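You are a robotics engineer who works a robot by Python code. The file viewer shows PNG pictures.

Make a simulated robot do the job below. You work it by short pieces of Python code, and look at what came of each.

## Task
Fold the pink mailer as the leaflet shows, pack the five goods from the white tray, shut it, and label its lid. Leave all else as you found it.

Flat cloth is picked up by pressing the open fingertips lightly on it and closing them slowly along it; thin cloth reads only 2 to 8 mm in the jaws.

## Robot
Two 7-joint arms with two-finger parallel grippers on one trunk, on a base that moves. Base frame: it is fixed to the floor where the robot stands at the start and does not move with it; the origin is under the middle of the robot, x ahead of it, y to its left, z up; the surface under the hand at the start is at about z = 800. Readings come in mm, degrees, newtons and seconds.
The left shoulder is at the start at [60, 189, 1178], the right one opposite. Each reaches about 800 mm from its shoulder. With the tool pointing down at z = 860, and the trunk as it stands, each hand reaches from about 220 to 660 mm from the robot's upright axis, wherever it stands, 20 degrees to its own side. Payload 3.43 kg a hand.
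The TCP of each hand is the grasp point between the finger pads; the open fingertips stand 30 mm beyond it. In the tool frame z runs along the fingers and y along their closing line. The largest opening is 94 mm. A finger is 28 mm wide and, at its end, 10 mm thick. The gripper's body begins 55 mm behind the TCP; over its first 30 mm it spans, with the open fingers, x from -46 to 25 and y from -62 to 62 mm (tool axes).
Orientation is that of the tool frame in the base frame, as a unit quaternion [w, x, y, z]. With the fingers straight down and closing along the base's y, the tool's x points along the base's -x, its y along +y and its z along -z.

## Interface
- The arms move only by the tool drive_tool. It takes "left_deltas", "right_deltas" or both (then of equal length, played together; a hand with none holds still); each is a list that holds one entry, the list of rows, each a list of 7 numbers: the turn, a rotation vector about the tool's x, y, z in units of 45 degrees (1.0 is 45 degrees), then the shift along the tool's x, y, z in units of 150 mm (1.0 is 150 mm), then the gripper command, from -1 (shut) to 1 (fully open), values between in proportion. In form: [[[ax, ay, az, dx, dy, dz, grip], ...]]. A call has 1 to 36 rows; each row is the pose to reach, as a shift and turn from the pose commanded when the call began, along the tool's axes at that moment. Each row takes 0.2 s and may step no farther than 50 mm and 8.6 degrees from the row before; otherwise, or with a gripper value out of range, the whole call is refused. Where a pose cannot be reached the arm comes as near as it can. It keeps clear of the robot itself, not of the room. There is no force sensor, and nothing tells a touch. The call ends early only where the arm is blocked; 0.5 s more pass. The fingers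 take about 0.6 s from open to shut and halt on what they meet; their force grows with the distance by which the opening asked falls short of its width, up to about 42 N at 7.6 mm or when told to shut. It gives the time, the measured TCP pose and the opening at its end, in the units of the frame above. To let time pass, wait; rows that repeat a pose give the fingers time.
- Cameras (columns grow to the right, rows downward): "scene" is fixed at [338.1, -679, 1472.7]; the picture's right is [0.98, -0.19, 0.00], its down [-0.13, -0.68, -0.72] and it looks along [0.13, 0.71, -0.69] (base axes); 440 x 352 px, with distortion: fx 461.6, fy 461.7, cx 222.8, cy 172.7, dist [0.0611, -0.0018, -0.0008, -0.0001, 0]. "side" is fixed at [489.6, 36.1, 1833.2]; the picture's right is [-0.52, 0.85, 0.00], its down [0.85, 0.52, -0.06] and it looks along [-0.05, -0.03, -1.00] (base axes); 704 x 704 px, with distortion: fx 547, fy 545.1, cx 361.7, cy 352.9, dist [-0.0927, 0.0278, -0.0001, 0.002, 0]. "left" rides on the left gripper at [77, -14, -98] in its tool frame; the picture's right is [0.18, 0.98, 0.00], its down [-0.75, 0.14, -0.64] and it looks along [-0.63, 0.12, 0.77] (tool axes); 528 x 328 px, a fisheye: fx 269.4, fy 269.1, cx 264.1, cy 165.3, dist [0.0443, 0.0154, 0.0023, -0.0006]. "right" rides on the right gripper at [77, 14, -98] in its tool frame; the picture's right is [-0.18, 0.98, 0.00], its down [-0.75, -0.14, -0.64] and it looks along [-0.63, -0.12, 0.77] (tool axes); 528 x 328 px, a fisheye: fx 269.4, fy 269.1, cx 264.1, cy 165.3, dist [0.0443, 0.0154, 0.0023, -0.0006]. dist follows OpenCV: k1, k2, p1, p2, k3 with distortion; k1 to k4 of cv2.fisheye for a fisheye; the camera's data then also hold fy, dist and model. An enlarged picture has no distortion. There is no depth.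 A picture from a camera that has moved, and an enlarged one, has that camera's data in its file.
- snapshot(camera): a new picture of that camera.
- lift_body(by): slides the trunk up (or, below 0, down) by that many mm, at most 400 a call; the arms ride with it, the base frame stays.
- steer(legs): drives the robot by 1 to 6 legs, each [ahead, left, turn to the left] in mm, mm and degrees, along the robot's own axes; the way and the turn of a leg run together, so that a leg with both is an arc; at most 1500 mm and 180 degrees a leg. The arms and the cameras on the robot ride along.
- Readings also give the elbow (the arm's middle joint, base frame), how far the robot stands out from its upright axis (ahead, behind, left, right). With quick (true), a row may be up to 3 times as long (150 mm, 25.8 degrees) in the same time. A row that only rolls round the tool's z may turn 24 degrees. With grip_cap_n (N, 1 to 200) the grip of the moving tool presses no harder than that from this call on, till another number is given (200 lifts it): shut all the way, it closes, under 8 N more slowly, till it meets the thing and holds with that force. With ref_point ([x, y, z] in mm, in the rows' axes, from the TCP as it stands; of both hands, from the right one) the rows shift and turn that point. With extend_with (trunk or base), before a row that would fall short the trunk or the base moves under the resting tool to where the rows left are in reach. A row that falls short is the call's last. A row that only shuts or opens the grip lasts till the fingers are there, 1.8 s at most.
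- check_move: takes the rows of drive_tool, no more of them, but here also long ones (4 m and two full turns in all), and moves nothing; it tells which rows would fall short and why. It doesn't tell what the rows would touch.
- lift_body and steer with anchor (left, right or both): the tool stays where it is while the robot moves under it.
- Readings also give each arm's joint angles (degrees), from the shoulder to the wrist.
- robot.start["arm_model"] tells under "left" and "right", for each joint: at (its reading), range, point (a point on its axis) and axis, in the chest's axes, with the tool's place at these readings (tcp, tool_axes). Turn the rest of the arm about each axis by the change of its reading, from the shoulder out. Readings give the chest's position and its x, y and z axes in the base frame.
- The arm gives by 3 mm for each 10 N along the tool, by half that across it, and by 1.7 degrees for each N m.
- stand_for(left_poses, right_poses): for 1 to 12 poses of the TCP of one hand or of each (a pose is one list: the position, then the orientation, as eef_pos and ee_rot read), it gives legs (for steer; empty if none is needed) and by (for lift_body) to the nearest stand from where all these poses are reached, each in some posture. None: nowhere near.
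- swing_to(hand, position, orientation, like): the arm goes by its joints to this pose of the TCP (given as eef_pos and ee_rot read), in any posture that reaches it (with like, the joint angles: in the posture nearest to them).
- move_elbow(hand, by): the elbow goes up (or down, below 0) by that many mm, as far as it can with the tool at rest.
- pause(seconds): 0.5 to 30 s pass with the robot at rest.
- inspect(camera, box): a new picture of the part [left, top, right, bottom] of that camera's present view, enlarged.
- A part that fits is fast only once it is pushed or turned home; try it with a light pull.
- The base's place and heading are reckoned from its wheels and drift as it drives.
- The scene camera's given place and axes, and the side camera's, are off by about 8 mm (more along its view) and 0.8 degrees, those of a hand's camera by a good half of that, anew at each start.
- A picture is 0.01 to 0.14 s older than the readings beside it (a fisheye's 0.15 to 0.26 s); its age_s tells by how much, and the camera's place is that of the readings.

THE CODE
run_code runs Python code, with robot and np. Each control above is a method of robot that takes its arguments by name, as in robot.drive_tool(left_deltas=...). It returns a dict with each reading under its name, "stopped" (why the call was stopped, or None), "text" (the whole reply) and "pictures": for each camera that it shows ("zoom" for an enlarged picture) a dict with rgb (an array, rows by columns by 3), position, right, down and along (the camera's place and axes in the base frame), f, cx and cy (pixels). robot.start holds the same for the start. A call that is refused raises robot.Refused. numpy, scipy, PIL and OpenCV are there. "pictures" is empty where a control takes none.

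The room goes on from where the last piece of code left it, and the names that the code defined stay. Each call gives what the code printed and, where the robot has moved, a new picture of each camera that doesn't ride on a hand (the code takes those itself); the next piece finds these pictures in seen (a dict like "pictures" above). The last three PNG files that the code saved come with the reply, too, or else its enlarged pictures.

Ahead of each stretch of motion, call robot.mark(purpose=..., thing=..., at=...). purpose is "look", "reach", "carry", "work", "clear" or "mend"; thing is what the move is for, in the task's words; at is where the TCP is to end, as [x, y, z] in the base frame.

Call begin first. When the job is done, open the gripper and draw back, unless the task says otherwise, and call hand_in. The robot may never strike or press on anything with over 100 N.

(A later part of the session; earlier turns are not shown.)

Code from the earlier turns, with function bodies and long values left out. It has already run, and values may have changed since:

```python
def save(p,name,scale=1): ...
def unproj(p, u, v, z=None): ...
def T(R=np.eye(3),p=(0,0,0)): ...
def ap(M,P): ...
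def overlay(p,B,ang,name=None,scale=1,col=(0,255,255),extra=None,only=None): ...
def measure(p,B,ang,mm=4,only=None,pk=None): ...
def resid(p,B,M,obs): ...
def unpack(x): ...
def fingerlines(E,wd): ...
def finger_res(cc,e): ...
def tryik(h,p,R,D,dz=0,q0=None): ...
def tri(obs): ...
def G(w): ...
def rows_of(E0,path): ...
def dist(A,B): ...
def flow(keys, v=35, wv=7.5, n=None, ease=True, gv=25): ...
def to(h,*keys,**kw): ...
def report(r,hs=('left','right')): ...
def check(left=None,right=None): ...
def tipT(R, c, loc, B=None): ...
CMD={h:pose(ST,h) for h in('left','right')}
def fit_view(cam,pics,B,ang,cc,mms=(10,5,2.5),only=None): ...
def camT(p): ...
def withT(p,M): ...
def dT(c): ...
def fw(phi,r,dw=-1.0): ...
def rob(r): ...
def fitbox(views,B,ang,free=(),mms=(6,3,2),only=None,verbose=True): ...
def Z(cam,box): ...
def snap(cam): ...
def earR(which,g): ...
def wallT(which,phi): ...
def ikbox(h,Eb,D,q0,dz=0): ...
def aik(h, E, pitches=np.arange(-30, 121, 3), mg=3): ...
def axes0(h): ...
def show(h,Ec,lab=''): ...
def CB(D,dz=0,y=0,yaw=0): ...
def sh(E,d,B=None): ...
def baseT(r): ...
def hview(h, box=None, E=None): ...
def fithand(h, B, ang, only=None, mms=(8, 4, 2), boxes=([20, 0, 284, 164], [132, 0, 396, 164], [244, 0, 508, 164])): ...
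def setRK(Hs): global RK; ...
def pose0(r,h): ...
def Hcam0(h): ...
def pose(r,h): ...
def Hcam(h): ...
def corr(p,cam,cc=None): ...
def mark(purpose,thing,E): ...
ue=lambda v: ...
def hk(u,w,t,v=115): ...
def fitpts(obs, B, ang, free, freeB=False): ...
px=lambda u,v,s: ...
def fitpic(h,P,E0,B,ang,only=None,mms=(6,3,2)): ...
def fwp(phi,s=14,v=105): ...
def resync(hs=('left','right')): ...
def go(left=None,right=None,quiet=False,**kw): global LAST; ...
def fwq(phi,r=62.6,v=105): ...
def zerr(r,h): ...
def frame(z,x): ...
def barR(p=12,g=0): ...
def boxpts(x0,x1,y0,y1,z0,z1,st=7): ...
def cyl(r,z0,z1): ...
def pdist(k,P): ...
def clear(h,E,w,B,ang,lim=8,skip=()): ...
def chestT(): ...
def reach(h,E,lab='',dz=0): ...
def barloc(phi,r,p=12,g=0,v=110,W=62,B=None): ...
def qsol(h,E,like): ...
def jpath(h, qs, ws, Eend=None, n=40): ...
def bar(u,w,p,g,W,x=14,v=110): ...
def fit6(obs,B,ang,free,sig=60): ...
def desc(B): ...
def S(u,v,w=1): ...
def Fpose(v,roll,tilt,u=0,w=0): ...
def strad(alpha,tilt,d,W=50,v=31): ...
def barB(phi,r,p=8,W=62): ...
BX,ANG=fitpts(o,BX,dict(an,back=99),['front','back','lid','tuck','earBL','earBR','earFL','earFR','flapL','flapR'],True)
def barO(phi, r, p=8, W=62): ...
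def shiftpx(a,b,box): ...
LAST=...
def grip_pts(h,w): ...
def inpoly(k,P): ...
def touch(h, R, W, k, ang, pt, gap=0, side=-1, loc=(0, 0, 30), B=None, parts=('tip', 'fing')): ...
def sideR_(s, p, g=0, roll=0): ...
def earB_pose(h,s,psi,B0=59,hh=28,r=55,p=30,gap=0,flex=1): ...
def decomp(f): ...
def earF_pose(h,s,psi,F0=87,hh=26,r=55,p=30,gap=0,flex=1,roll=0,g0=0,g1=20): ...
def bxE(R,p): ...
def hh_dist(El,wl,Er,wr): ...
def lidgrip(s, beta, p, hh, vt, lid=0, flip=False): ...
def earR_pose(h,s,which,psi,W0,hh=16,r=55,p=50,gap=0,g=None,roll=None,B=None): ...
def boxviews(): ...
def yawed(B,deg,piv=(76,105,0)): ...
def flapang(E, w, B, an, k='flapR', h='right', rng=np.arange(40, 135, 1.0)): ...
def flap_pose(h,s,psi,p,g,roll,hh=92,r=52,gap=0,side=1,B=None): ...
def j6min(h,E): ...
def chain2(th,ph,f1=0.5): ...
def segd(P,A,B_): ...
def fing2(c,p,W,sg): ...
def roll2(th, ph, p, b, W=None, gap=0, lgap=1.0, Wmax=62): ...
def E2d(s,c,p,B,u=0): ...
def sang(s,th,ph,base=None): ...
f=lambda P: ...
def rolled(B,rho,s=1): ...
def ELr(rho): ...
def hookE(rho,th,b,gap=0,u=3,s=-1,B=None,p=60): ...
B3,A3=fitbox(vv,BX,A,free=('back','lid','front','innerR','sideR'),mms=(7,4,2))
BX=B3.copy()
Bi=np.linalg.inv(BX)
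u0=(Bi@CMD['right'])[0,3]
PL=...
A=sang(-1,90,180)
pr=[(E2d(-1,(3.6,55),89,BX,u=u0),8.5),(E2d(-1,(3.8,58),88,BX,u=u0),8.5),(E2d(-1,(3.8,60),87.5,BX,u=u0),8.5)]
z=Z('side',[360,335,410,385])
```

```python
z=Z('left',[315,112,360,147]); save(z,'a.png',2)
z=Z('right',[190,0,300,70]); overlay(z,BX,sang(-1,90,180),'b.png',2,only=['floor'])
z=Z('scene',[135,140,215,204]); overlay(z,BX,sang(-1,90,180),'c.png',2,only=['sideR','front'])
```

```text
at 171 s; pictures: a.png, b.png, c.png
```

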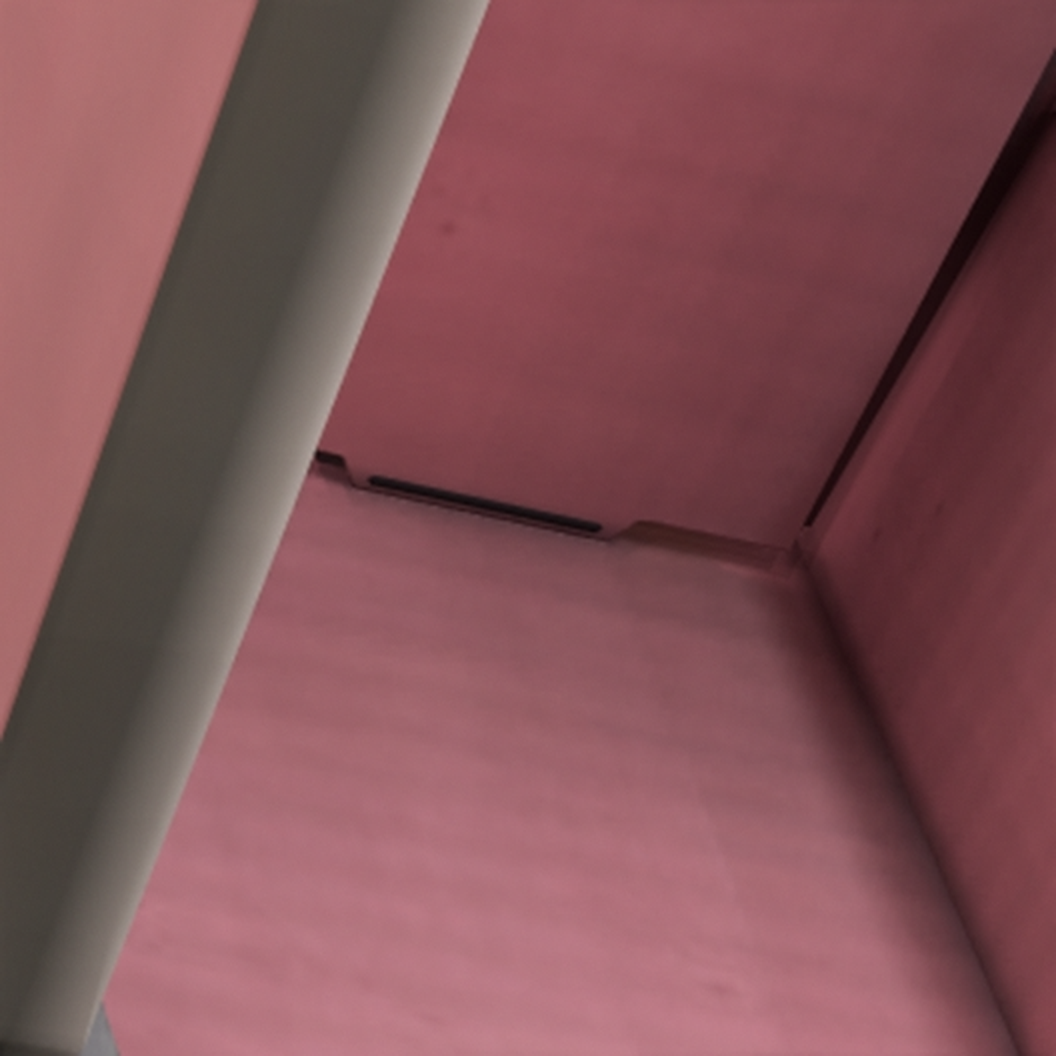

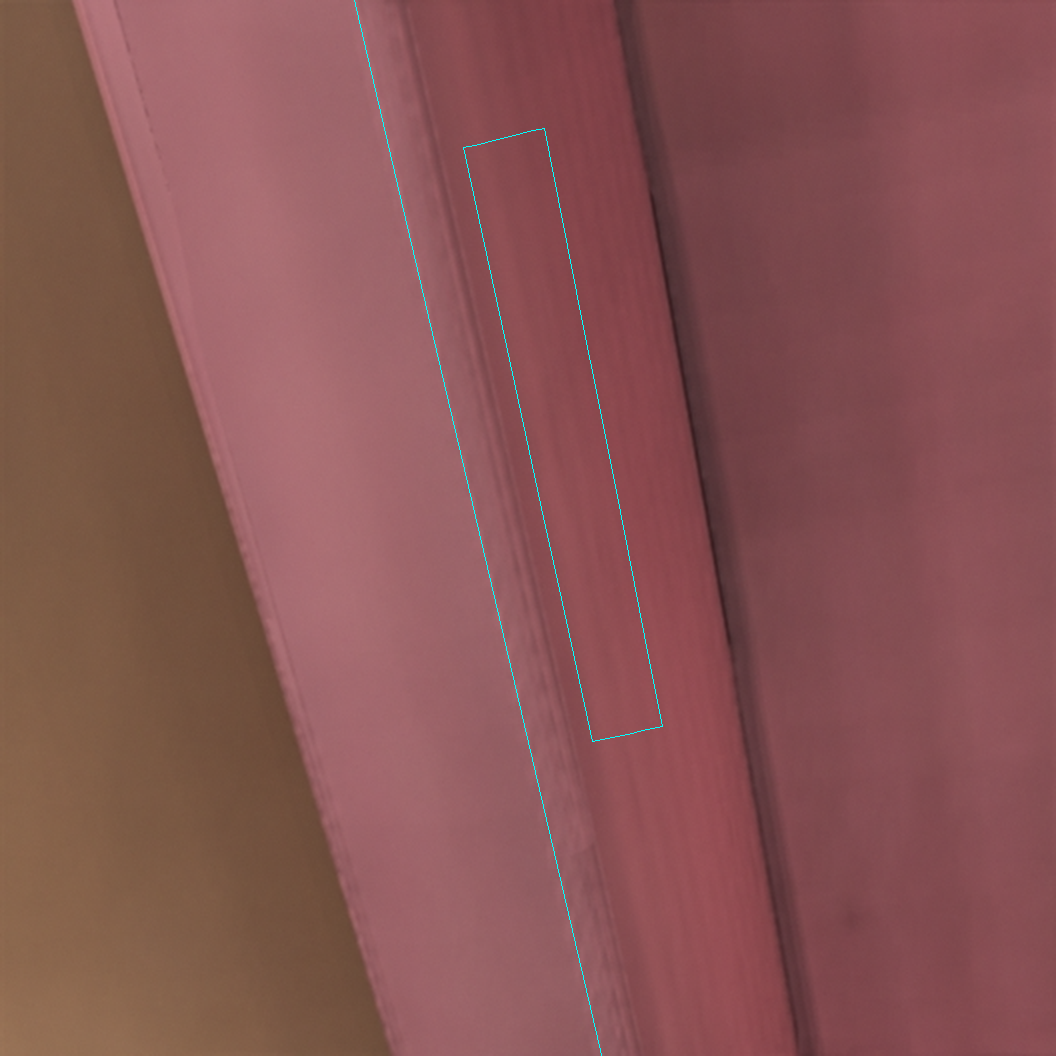

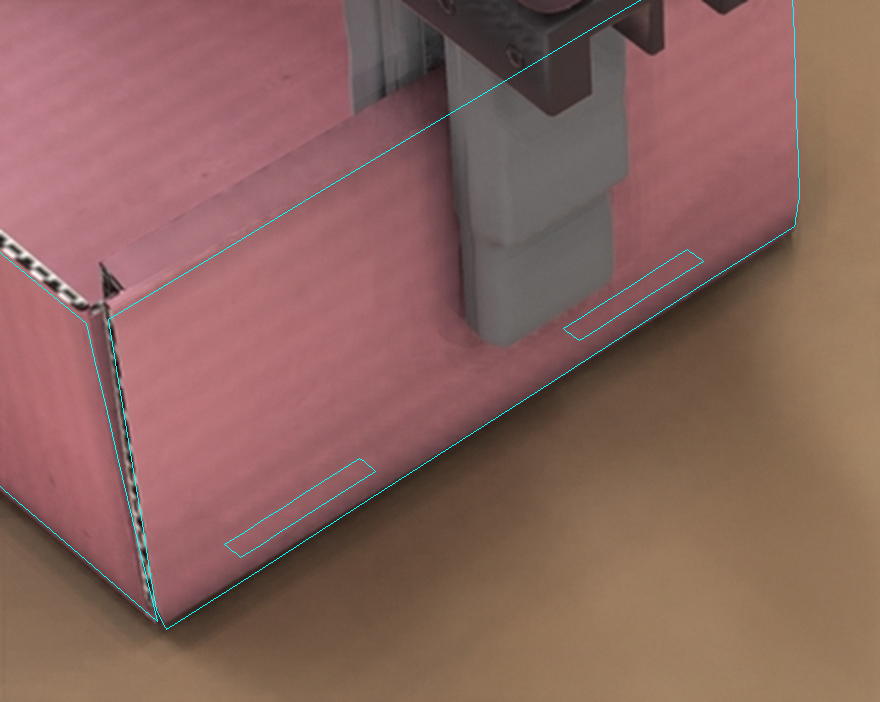

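```python
def E2d(s,c,p,B,u=0):
    pr_=np.radians(p); return B@T(frame((0,-s*np.cos(pr_),-np.sin(pr_)),(-1,0,0)),(u,s*(120.2-c[0]),c[1]))
def tiltE(s,p,wt,B,u,piv=(3.3,76)):
    pr_=np.radians(p); d=piv[1]-wt
    return E2d(s,(piv[0]+d*np.cos(pr_),piv[1]-d*np.sin(pr_)),p,B,u)
pr=[(tiltE(-1,p,60,BX,u0),0) for p in (89,91,93)]
mark('work','right inner wall of the pink mailer',pr[-1][0])
go(right=pr)
print([l for l in LAST['text'].split('\n') if not l.startswith(('left','right','chest','trunk','robot','stands','time'))])
z=Z('left',[315,112,360,147]); save(z,'a.png',2)
z=Z('right',[190,0,300,70]); overlay(z,BX,sang(-1,90,180),'b.png',2,only=['floor'])
z=Z('side',[360,335,410,385]); save(z,'c.png')
```

```text
left box [ 77.  117.9  98.9] err [ 0.6 -1.6  3.3] rot [-0.1 -0.6 -0.4] w 6.0 q [  17   60   35   71 -101  -93 -164]
right box [   9.7 -116.7   61.2] err [0.8 1.1 1.1] rot [ 1.6 -0.6  0. ] w 14.1 q [ -9  40  10 117  -6  13  12]
t 171.9 chest z 1123.1 stopped None
[]
at 172 s; pictures: scene, side, a.png, b.png, c.png
```

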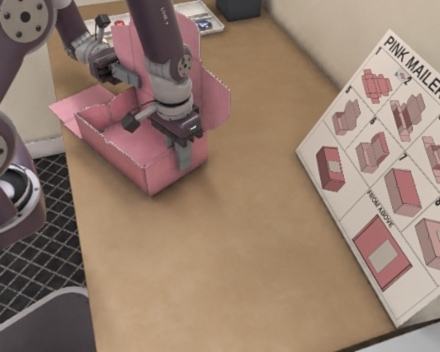

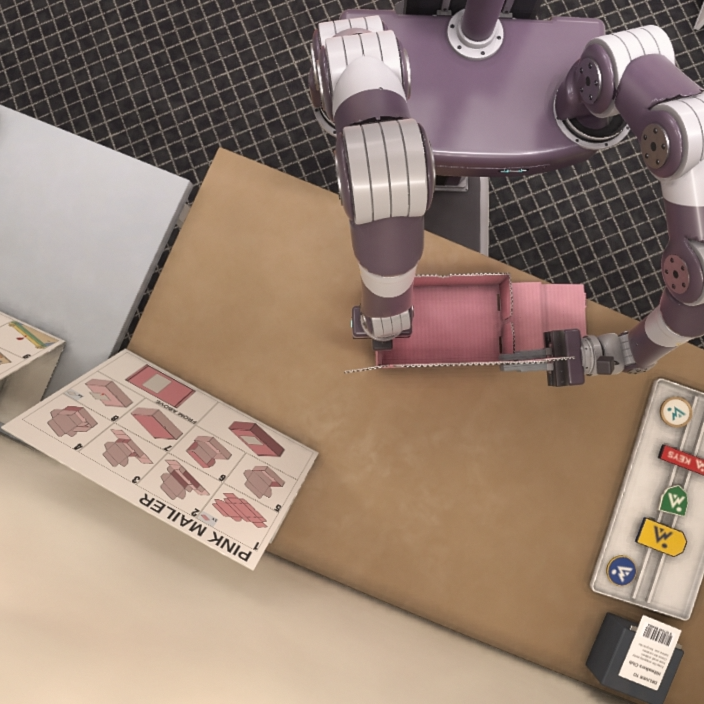

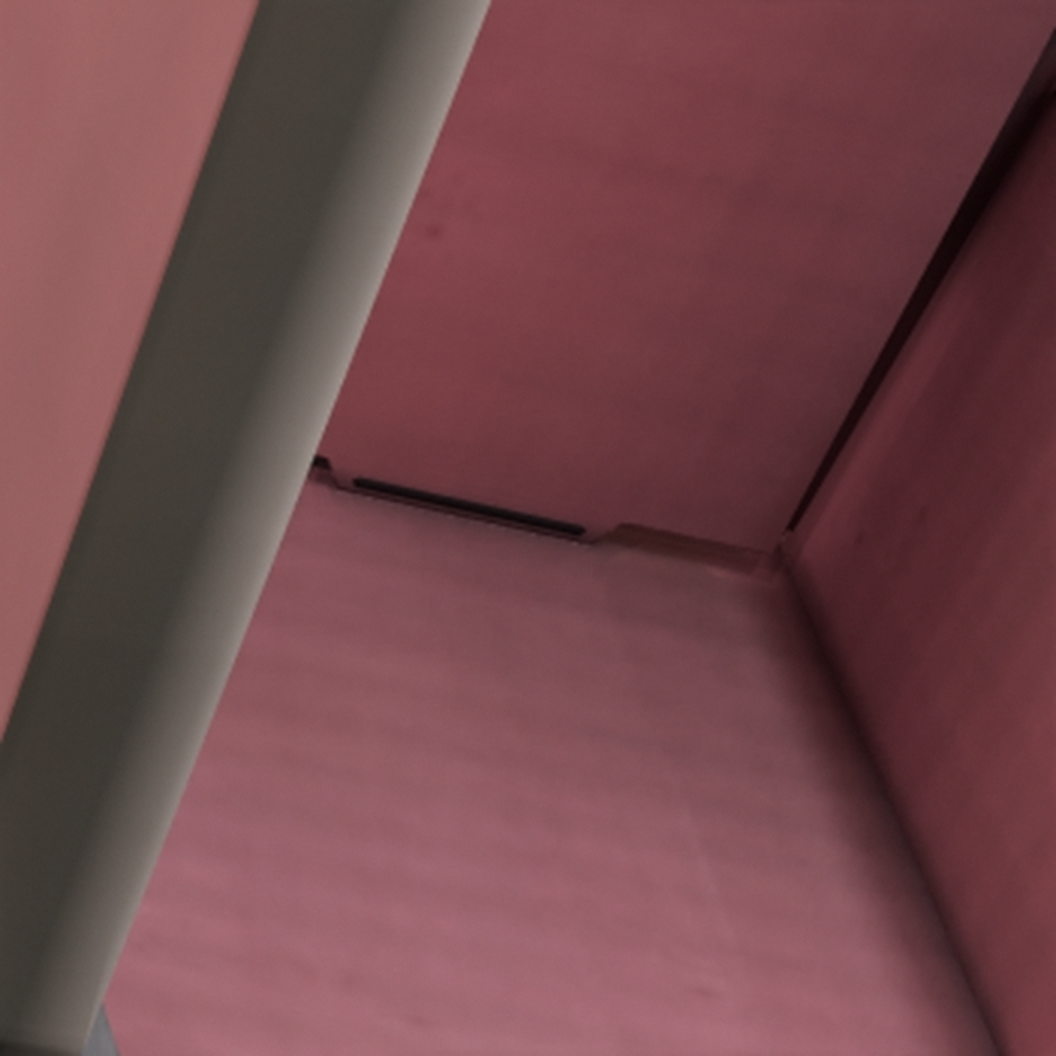

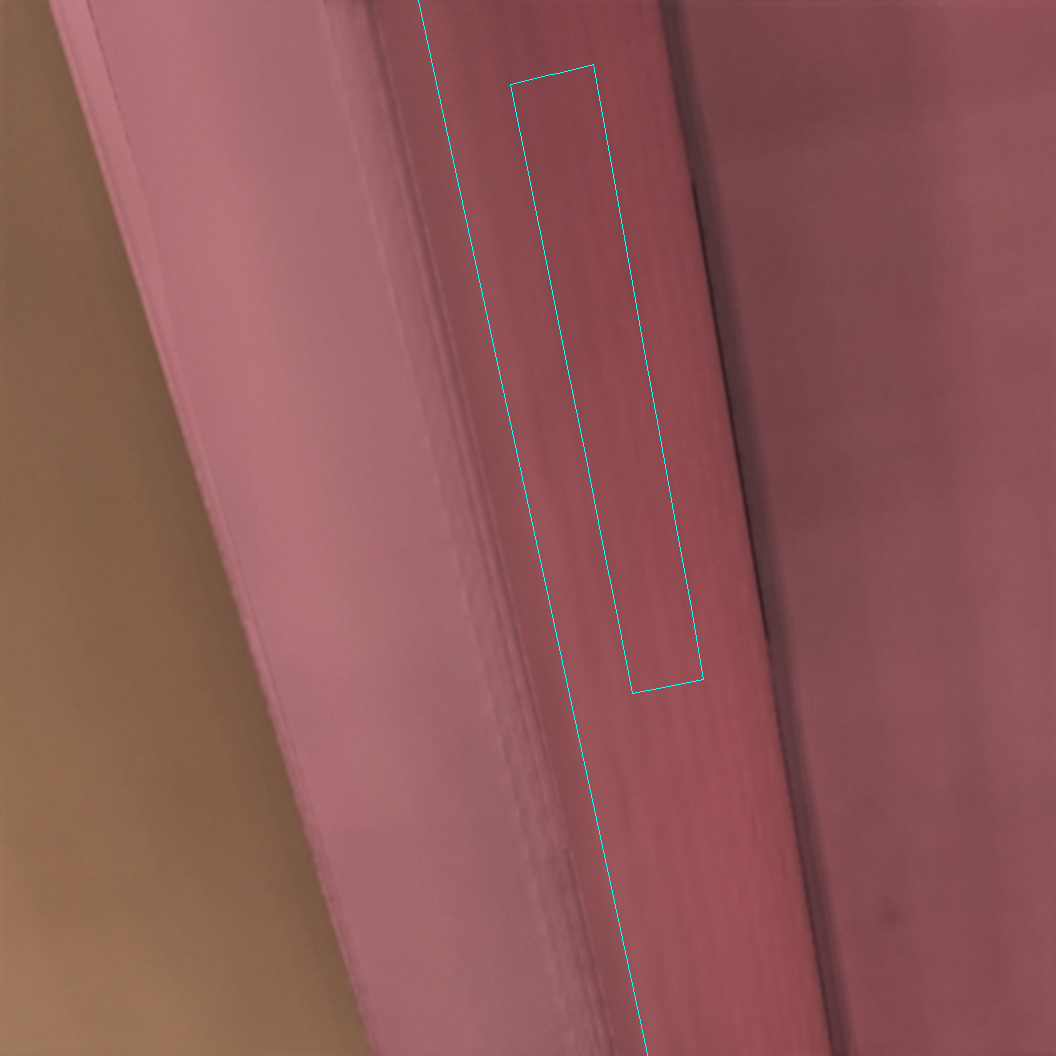

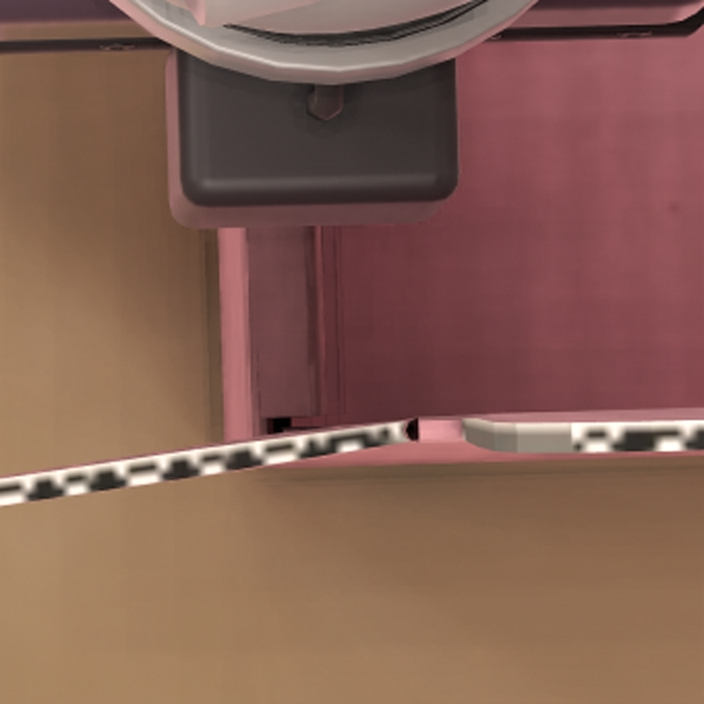

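```python
z=Z('right',[190,0,300,70]); 
vv=[Z('side',[440,260,560,380]),Z('side',[490,260,610,380]),Z('side',[350,260,460,370]),Z('scene',[30,60,170,172]),Z('scene',[100,110,240,222])]
B3,A3=fitbox(vv,BX,sang(-1,90,180),free=('front',),mms=(4,2),only=['floor','front','sideL','innerL','earFL'])
print((Bi@B3).round(3)[:3])
def ub(p,x,y,w,B,sc=2):
    X=unproj(p,(x+.5)/sc-.5,(y+.5)/sc-.5,z=B[2,3]+w); q=ap(np.linalg.inv(B),X); return q.round(1)
for nm,pts,w in (('outer top',[(52,0),(215,530),(372,1050)],78),('spine inner',[(325,0),(440,530),(555,1050)],80),('inner top',[(385,0),(497,530),(612,1050)],78),('bottom',[(661,0),(693,185),(768,640),(832,1050)],4)):
    print(nm,[ub(z,x,y,w,B3) for x,y in pts])
print(ap(np.linalg.inv(B3),z['position']))
Er=np.linalg.inv(B3)@pose(LAST,'right'); print(Er.round(3)); print('pads',ap(Er,(0,7.05,30)),ap(Er,(0,-7.05,30)),ap(Er,(0,7.05,-18)),ap(Er,(0,-7.05,-18)))
z2=Z('side',[360,335,410,385]); overlay(z2,B3,sang(-1,90,180),'c.png',only=['floor','sideR'])
c=snap('right'); save(c,'a.png',2); z3=Z('right',[205,60,345,240]); save(z3,'b.png',2)
```

```text
fit [315.78 103.2   32.73  86.46] n 129 med 0.79
[[ 1.    0.    0.    0.62]
 [-0.    1.    0.    1.35]
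 [ 0.    0.    1.    0.  ]]
outer top [array([ -65.1, -120.4,   78. ]), array([ -52.5, -120.3,   78. ]), array([ -36.3, -120.2,   78. ])]
spine inner [array([ -63.9, -113.1,   80. ]), array([ -51.7, -113.4,   80. ]), array([ -36. , -113.7,   80. ])]
inner top [array([ -63.6, -111.9,   78. ]), array([ -51. , -112.1,   78. ]), array([ -34.8, -112.2,   78. ])]
bottom [array([ -58.9, -108.7,    4. ]), array([ -50.8, -108.6,    4. ]), array([ -27.6, -108.5,    4. ]), array([  -1.3, -108.6,    4. ])]
[ -65.58 -101.09  151.53]
[[  -1.     -0.      0.01    9.13]
 [  -0.      1.     -0.02 -118.01]
 [  -0.01   -0.02   -1.     61.16]
 [   0.      0.      0.      1.  ]]
pads [   9.42 -111.68   31.  ] [   9.43 -125.77   31.34] [   8.95 -110.54   78.99] [   8.95 -124.64   79.32]
at 172 s; pictures: c.png, a.png, b.png
```

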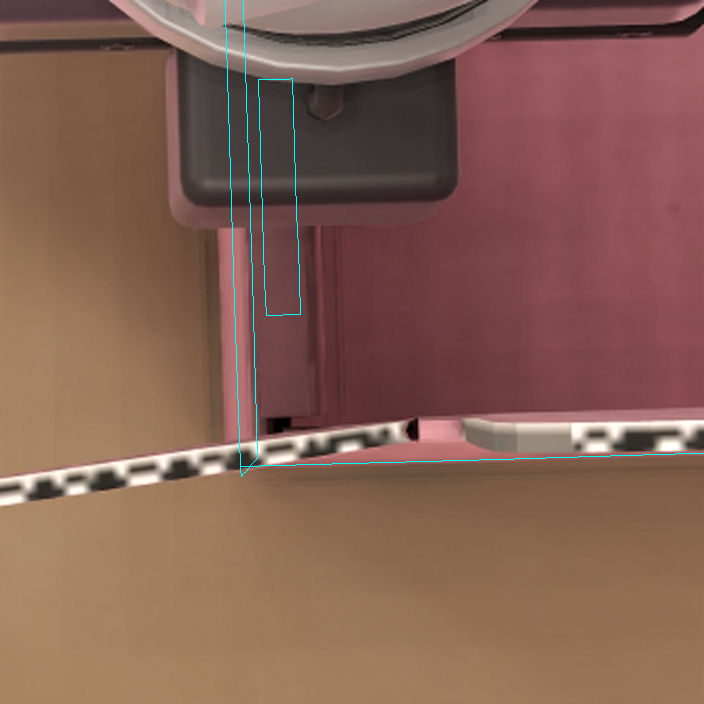

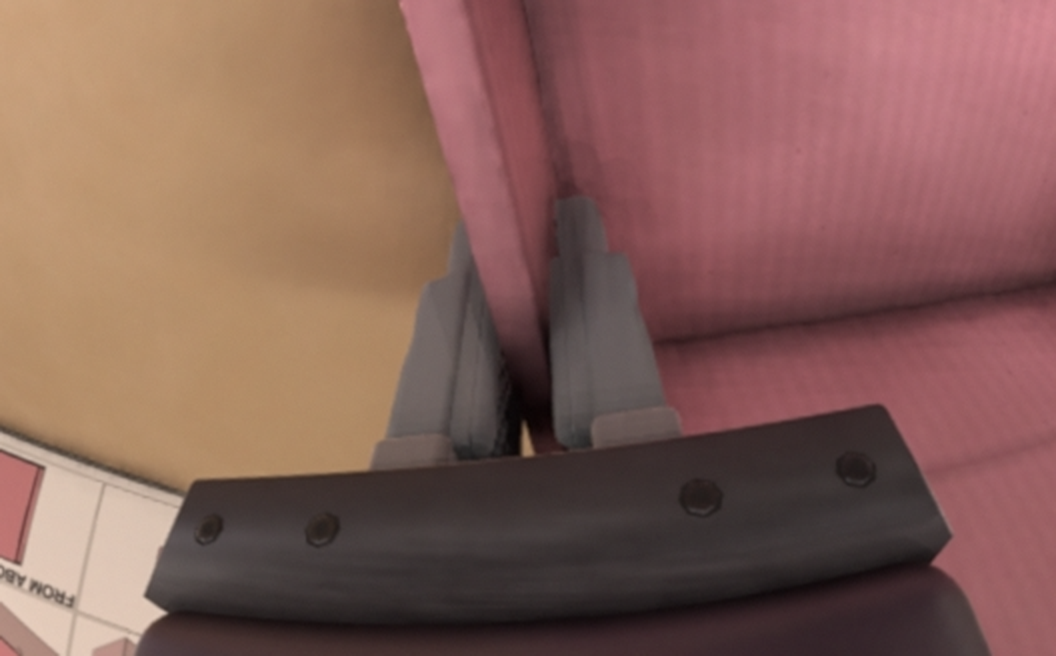

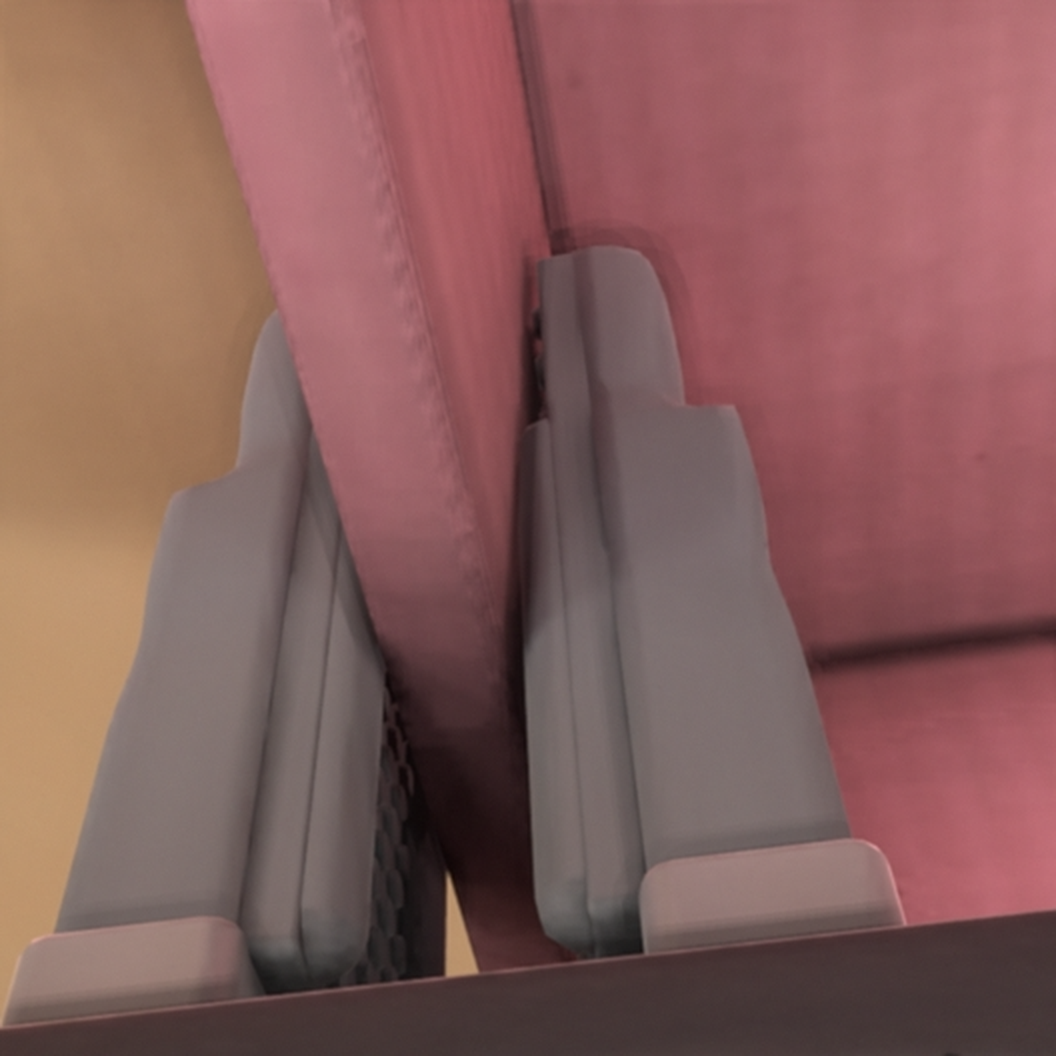

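```python
BX=B3.copy(); Bi=np.linalg.inv(BX); u0=(Bi@CMD['right'])[0,3]
print((Bi@CMD['right'])[:3,3])
Ea=tiltE(-1,93,60,BX,u0,piv=(4.5,77)); Eb=tiltE(-1,95,54,BX,u0,piv=(6,77)); Ec=tiltE(-1,96,50,BX,u0,piv=(6,77)); Ed=tiltE(-1,96,50,BX,u0,piv=(4.4,77))
pr=[(CMD['right'],21),(Ea,22),(Eb,23),(Ec,23),(Ed,17),(Ed,0)]
mark('work','right inner wall of the pink mailer',pr[-1][0])
go(right=pr)
print([l for l in LAST['text'].split('\n') if not l.startswith(('left','right','chest','trunk','robot','stands','time'))])
z=Z('left',[315,112,360,147]); save(z,'a.png',2)
z=Z('right',[190,0,300,70]); overlay(z,BX,sang(-1,90,180),'b.png',2,only=['floor'])
z=Z('side',[360,335,410,385]); overlay(z,BX,sang(-1,90,180),'c.png',only=['floor'])
```

```text
[   8.33 -119.08   60.02]
left box [ 76.5 116.2  98.3] err [ 0.9 -1.9  2.7] rot [ 0.3 -0.7 -0.2] w 6.0 q [  17   60   35   71 -101  -92 -164]
right box [   7.1 -117.9   51.8] err [-1.3  0.7  1.6] rot [ 1.6 -0.  -0.1] w 14.4 q [-11  41  11 115 -17  14  25]
t 174.2 chest z 1123.1 stopped None
[]
at 174 s; pictures: scene, side, a.png, b.png, c.png
```

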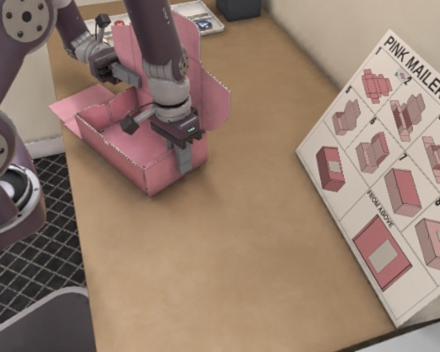

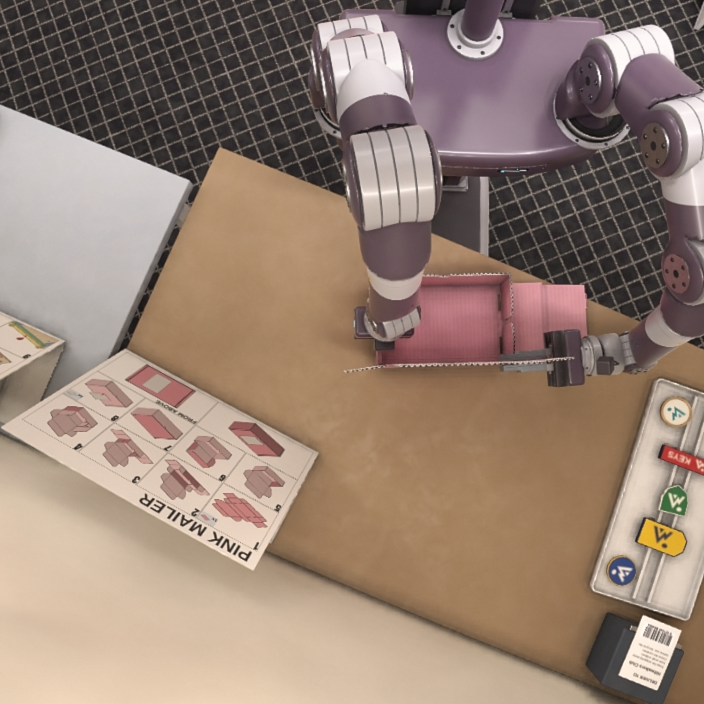

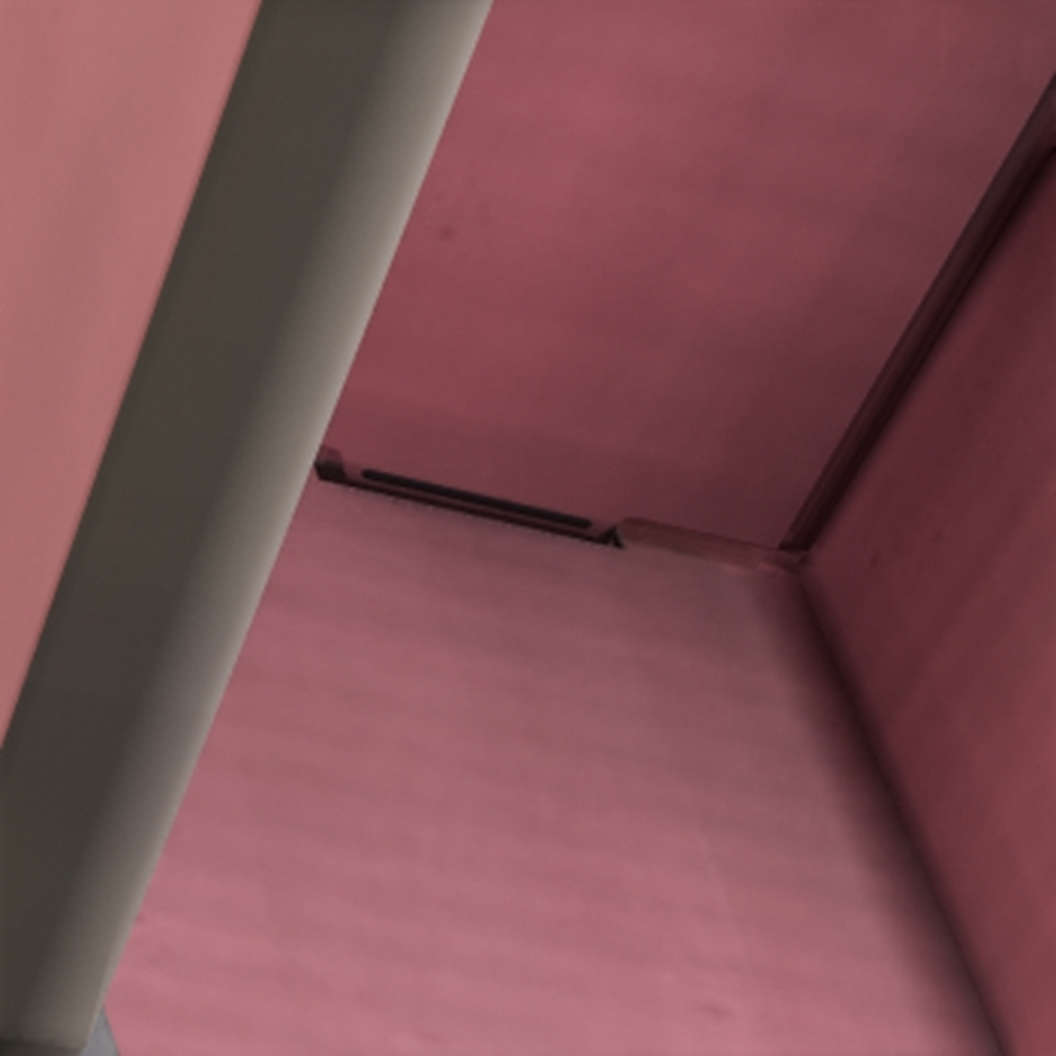

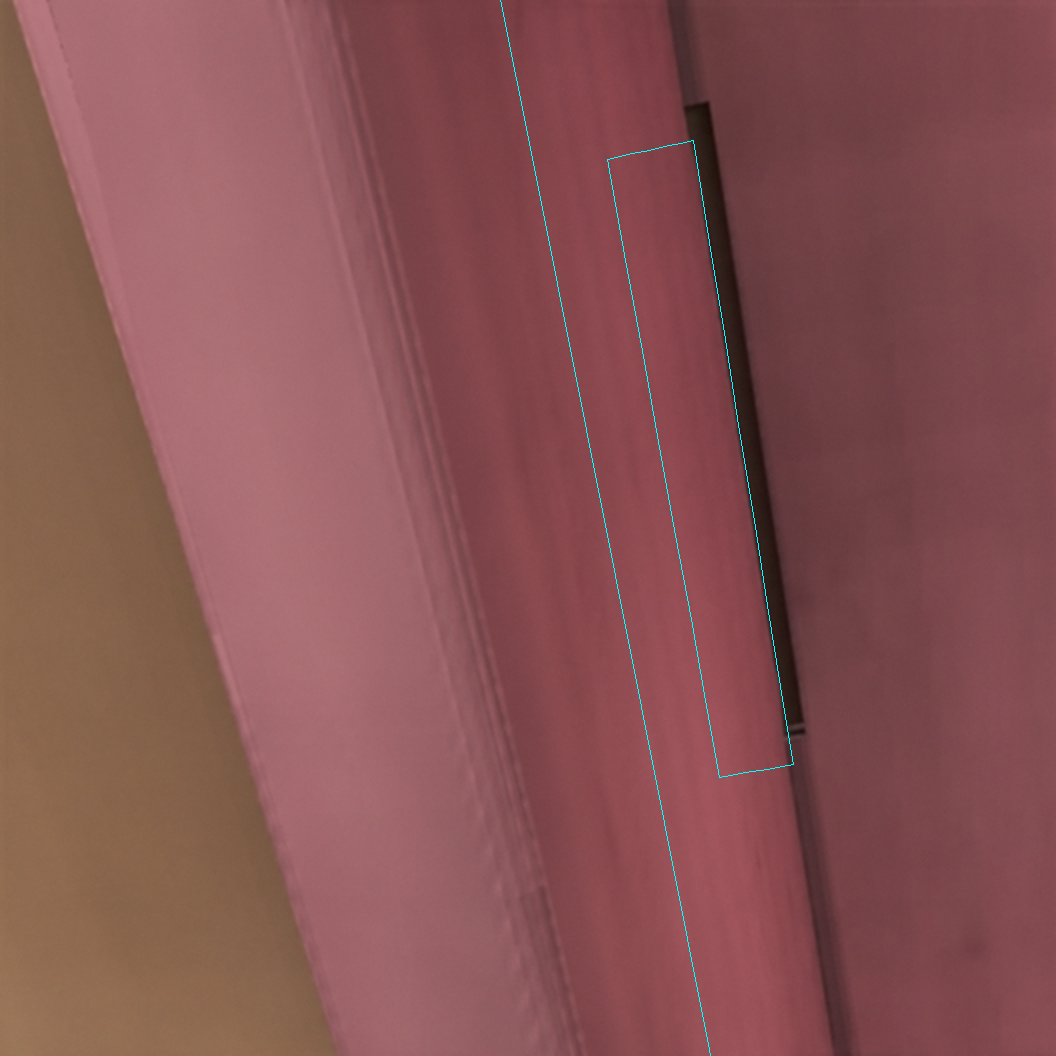

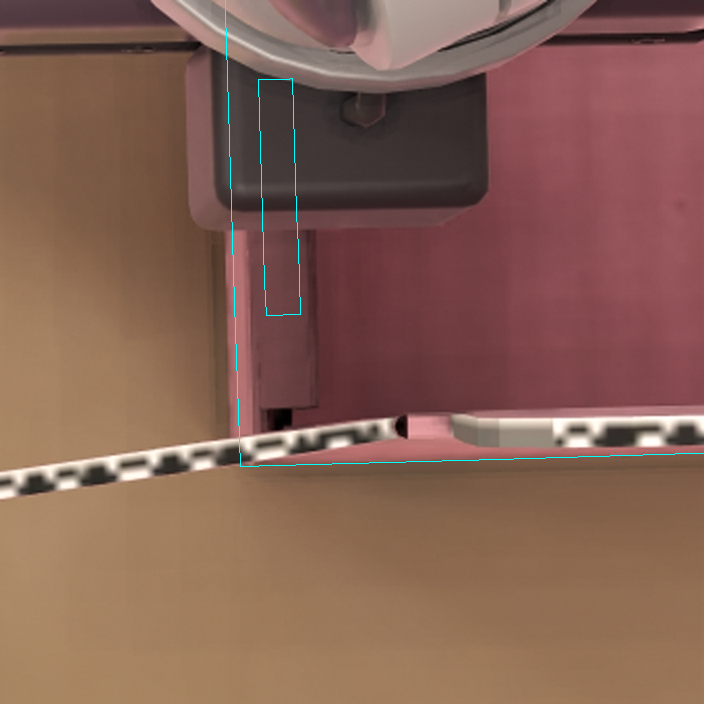

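```python
E0=CMD['right'].copy()
pr=[(sh(E0,(0,-0.05*d,-d)),0) for d in (0.5,2,4,6,8,10,11)]
mark('work','right inner wall of the pink mailer',pr[-1][0])
go(right=pr,grip_cap_n=15)
print([l for l in LAST['text'].split('\n') if not l.startswith(('left','right','chest','trunk','robot','stands','time'))])
z=Z('left',[315,112,360,147]); save(z,'a.png',2)
z=Z('right',[190,0,300,70]); overlay(z,BX,sang(-1,90,180),'b.png',2,only=['floor'])
z=Z('scene',[135,140,215,204]); overlay(z,BX,sang(-1,90,180),'c.png',2,only=['sideR','front'])
```

```text
left box [ 76.2 116.3  98.3] err [ 0.6 -1.9  2.7] rot [ 0.3 -0.8 -0.3] w 6.0 q [  17   60   35   71 -101  -92 -164]
right box [   8.7 -118.9   48.4] err [0.4 0.3 9.2] rot [ 1.4 -0.5  0.1] w 15.9 q [-11  41  12 114 -20  14  28]
t 176.1 chest z 1122.3 stopped None
[]
at 176 s; pictures: scene, side, a.png, b.png, c.png
```

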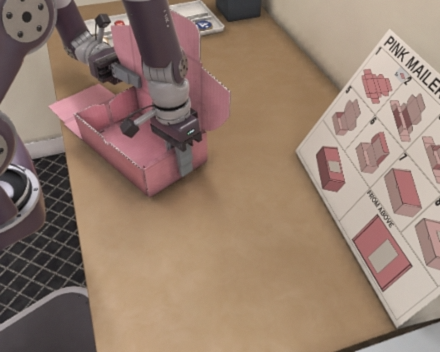

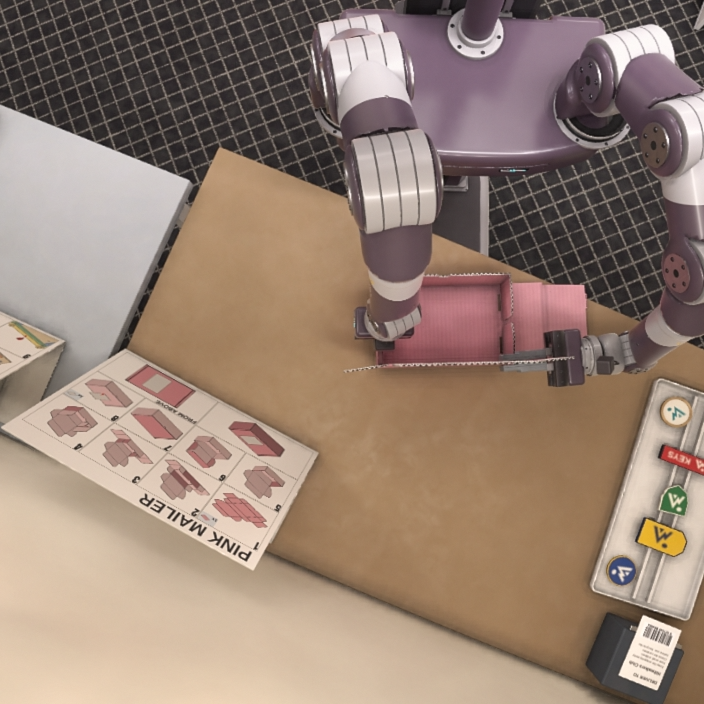

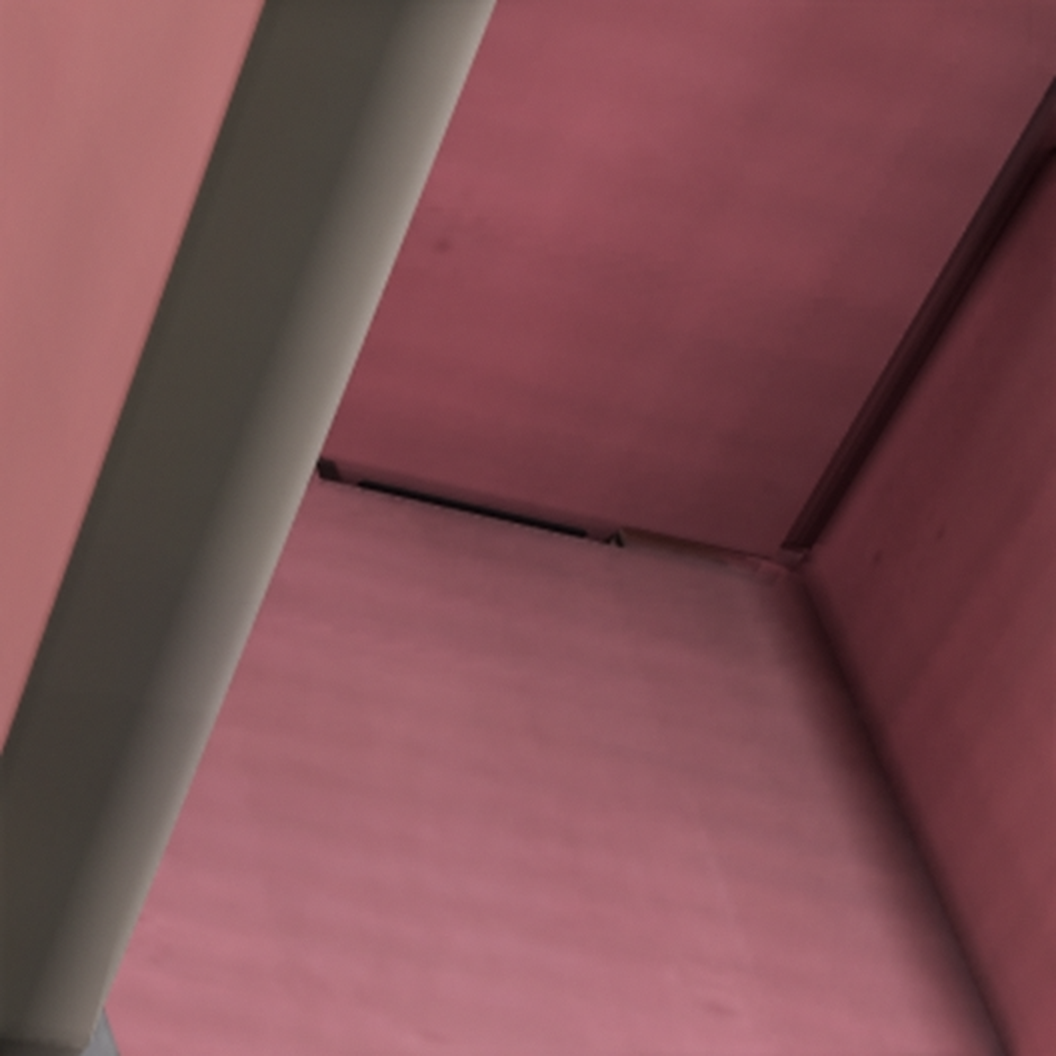

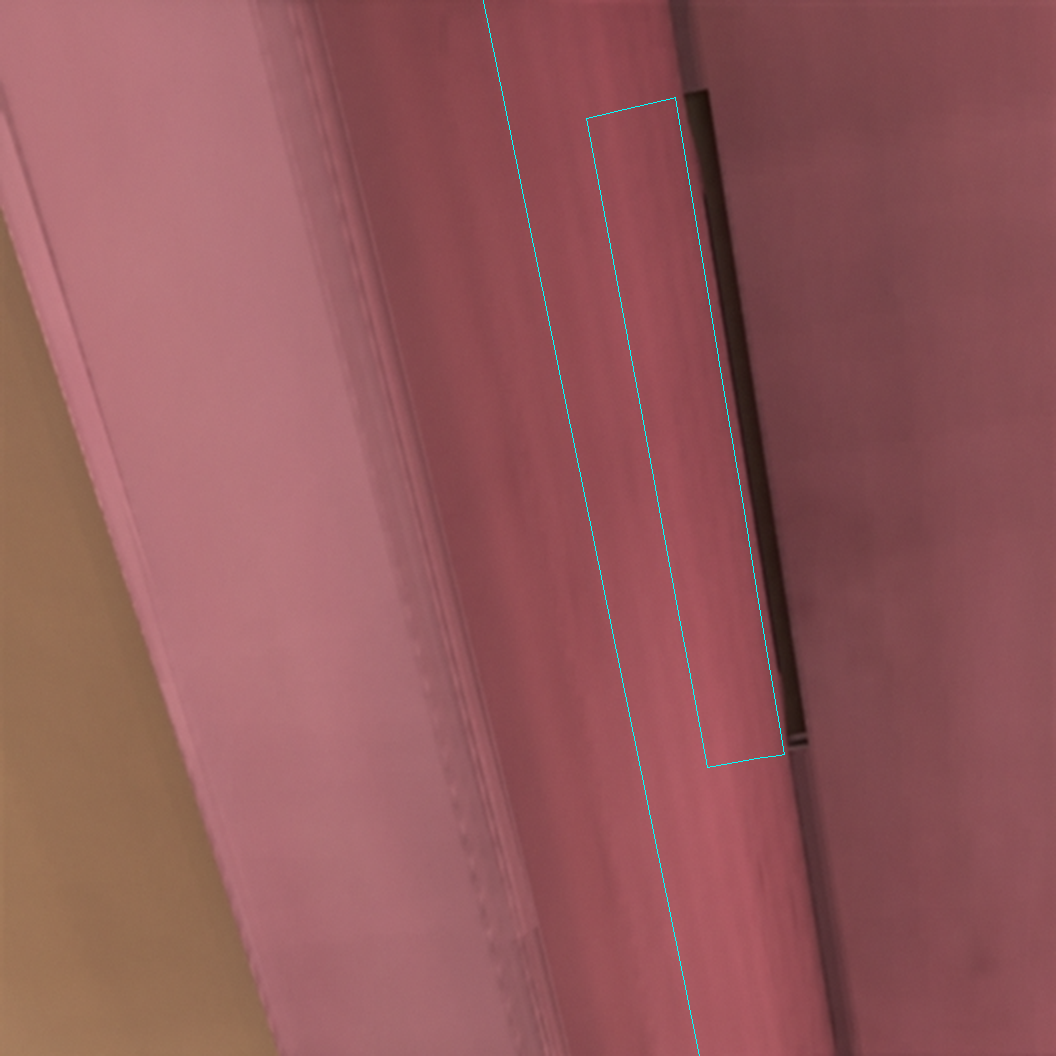

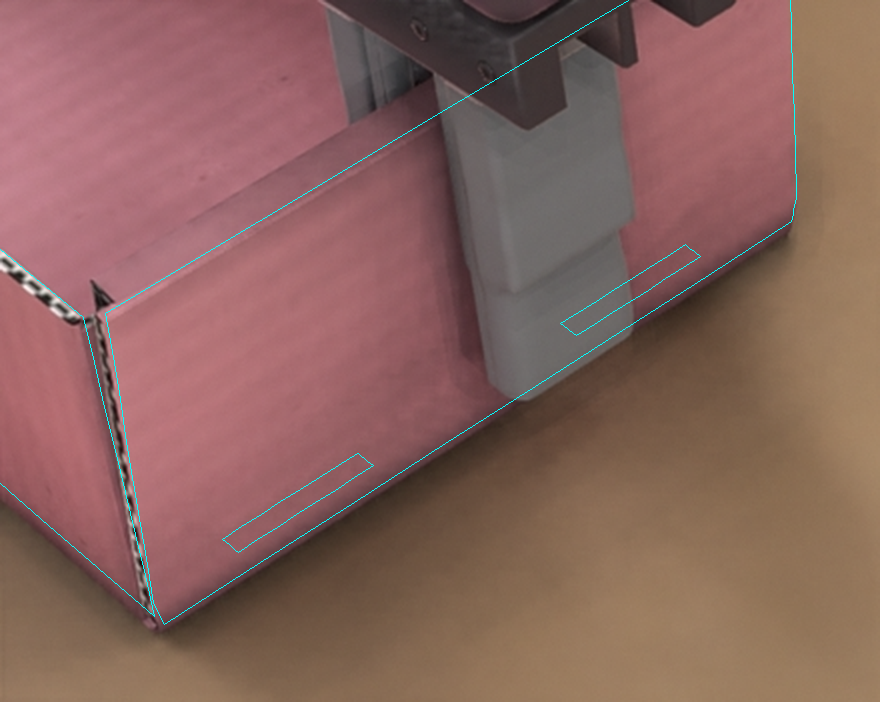

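```python
pr=[(sh(E0,(0,-0.3,-6)),0),(sh(E0,(0,0,-2)),0),(sh(E0,(0,0.5,-1.5)),22),(tiltE(-1,93,49,BX,u0,piv=(3.8,77)),27),(tiltE(-1,90,49,BX,u0,piv=(3.3,77)),27)]
mark('work','right inner wall of the pink mailer',pr[-1][0])
go(right=pr,grip_cap_n=200)
z=Z('left',[315,112,360,147]); save(z,'a.png',2)
z=Z('right',[190,0,300,70]); overlay(z,BX,sang(-1,90,180),'b.png',2,only=['floor'])
z=Z('side',[350,310,430,390]); overlay(z,BX,sang(-1,90,180),'c.png',only=['floor'])
```

```text
left box [ 76.3 116.1  98.3] err [ 0.7 -2.1  2.7] rot [ 0.3 -0.7 -0.2] w 6.0 q [  17   59   35   72 -101  -92 -164]
right box [   8.7 -117.2   49.7] err [ 0.4 -0.3  0.7] rot [-0.1  0.   0. ] w 27.2 q [ -9  42  10 116   0  12   6]
t 177.6 chest z 1123.2 stopped None
at 178 s; pictures: scene, side, a.png, b.png, c.png
```

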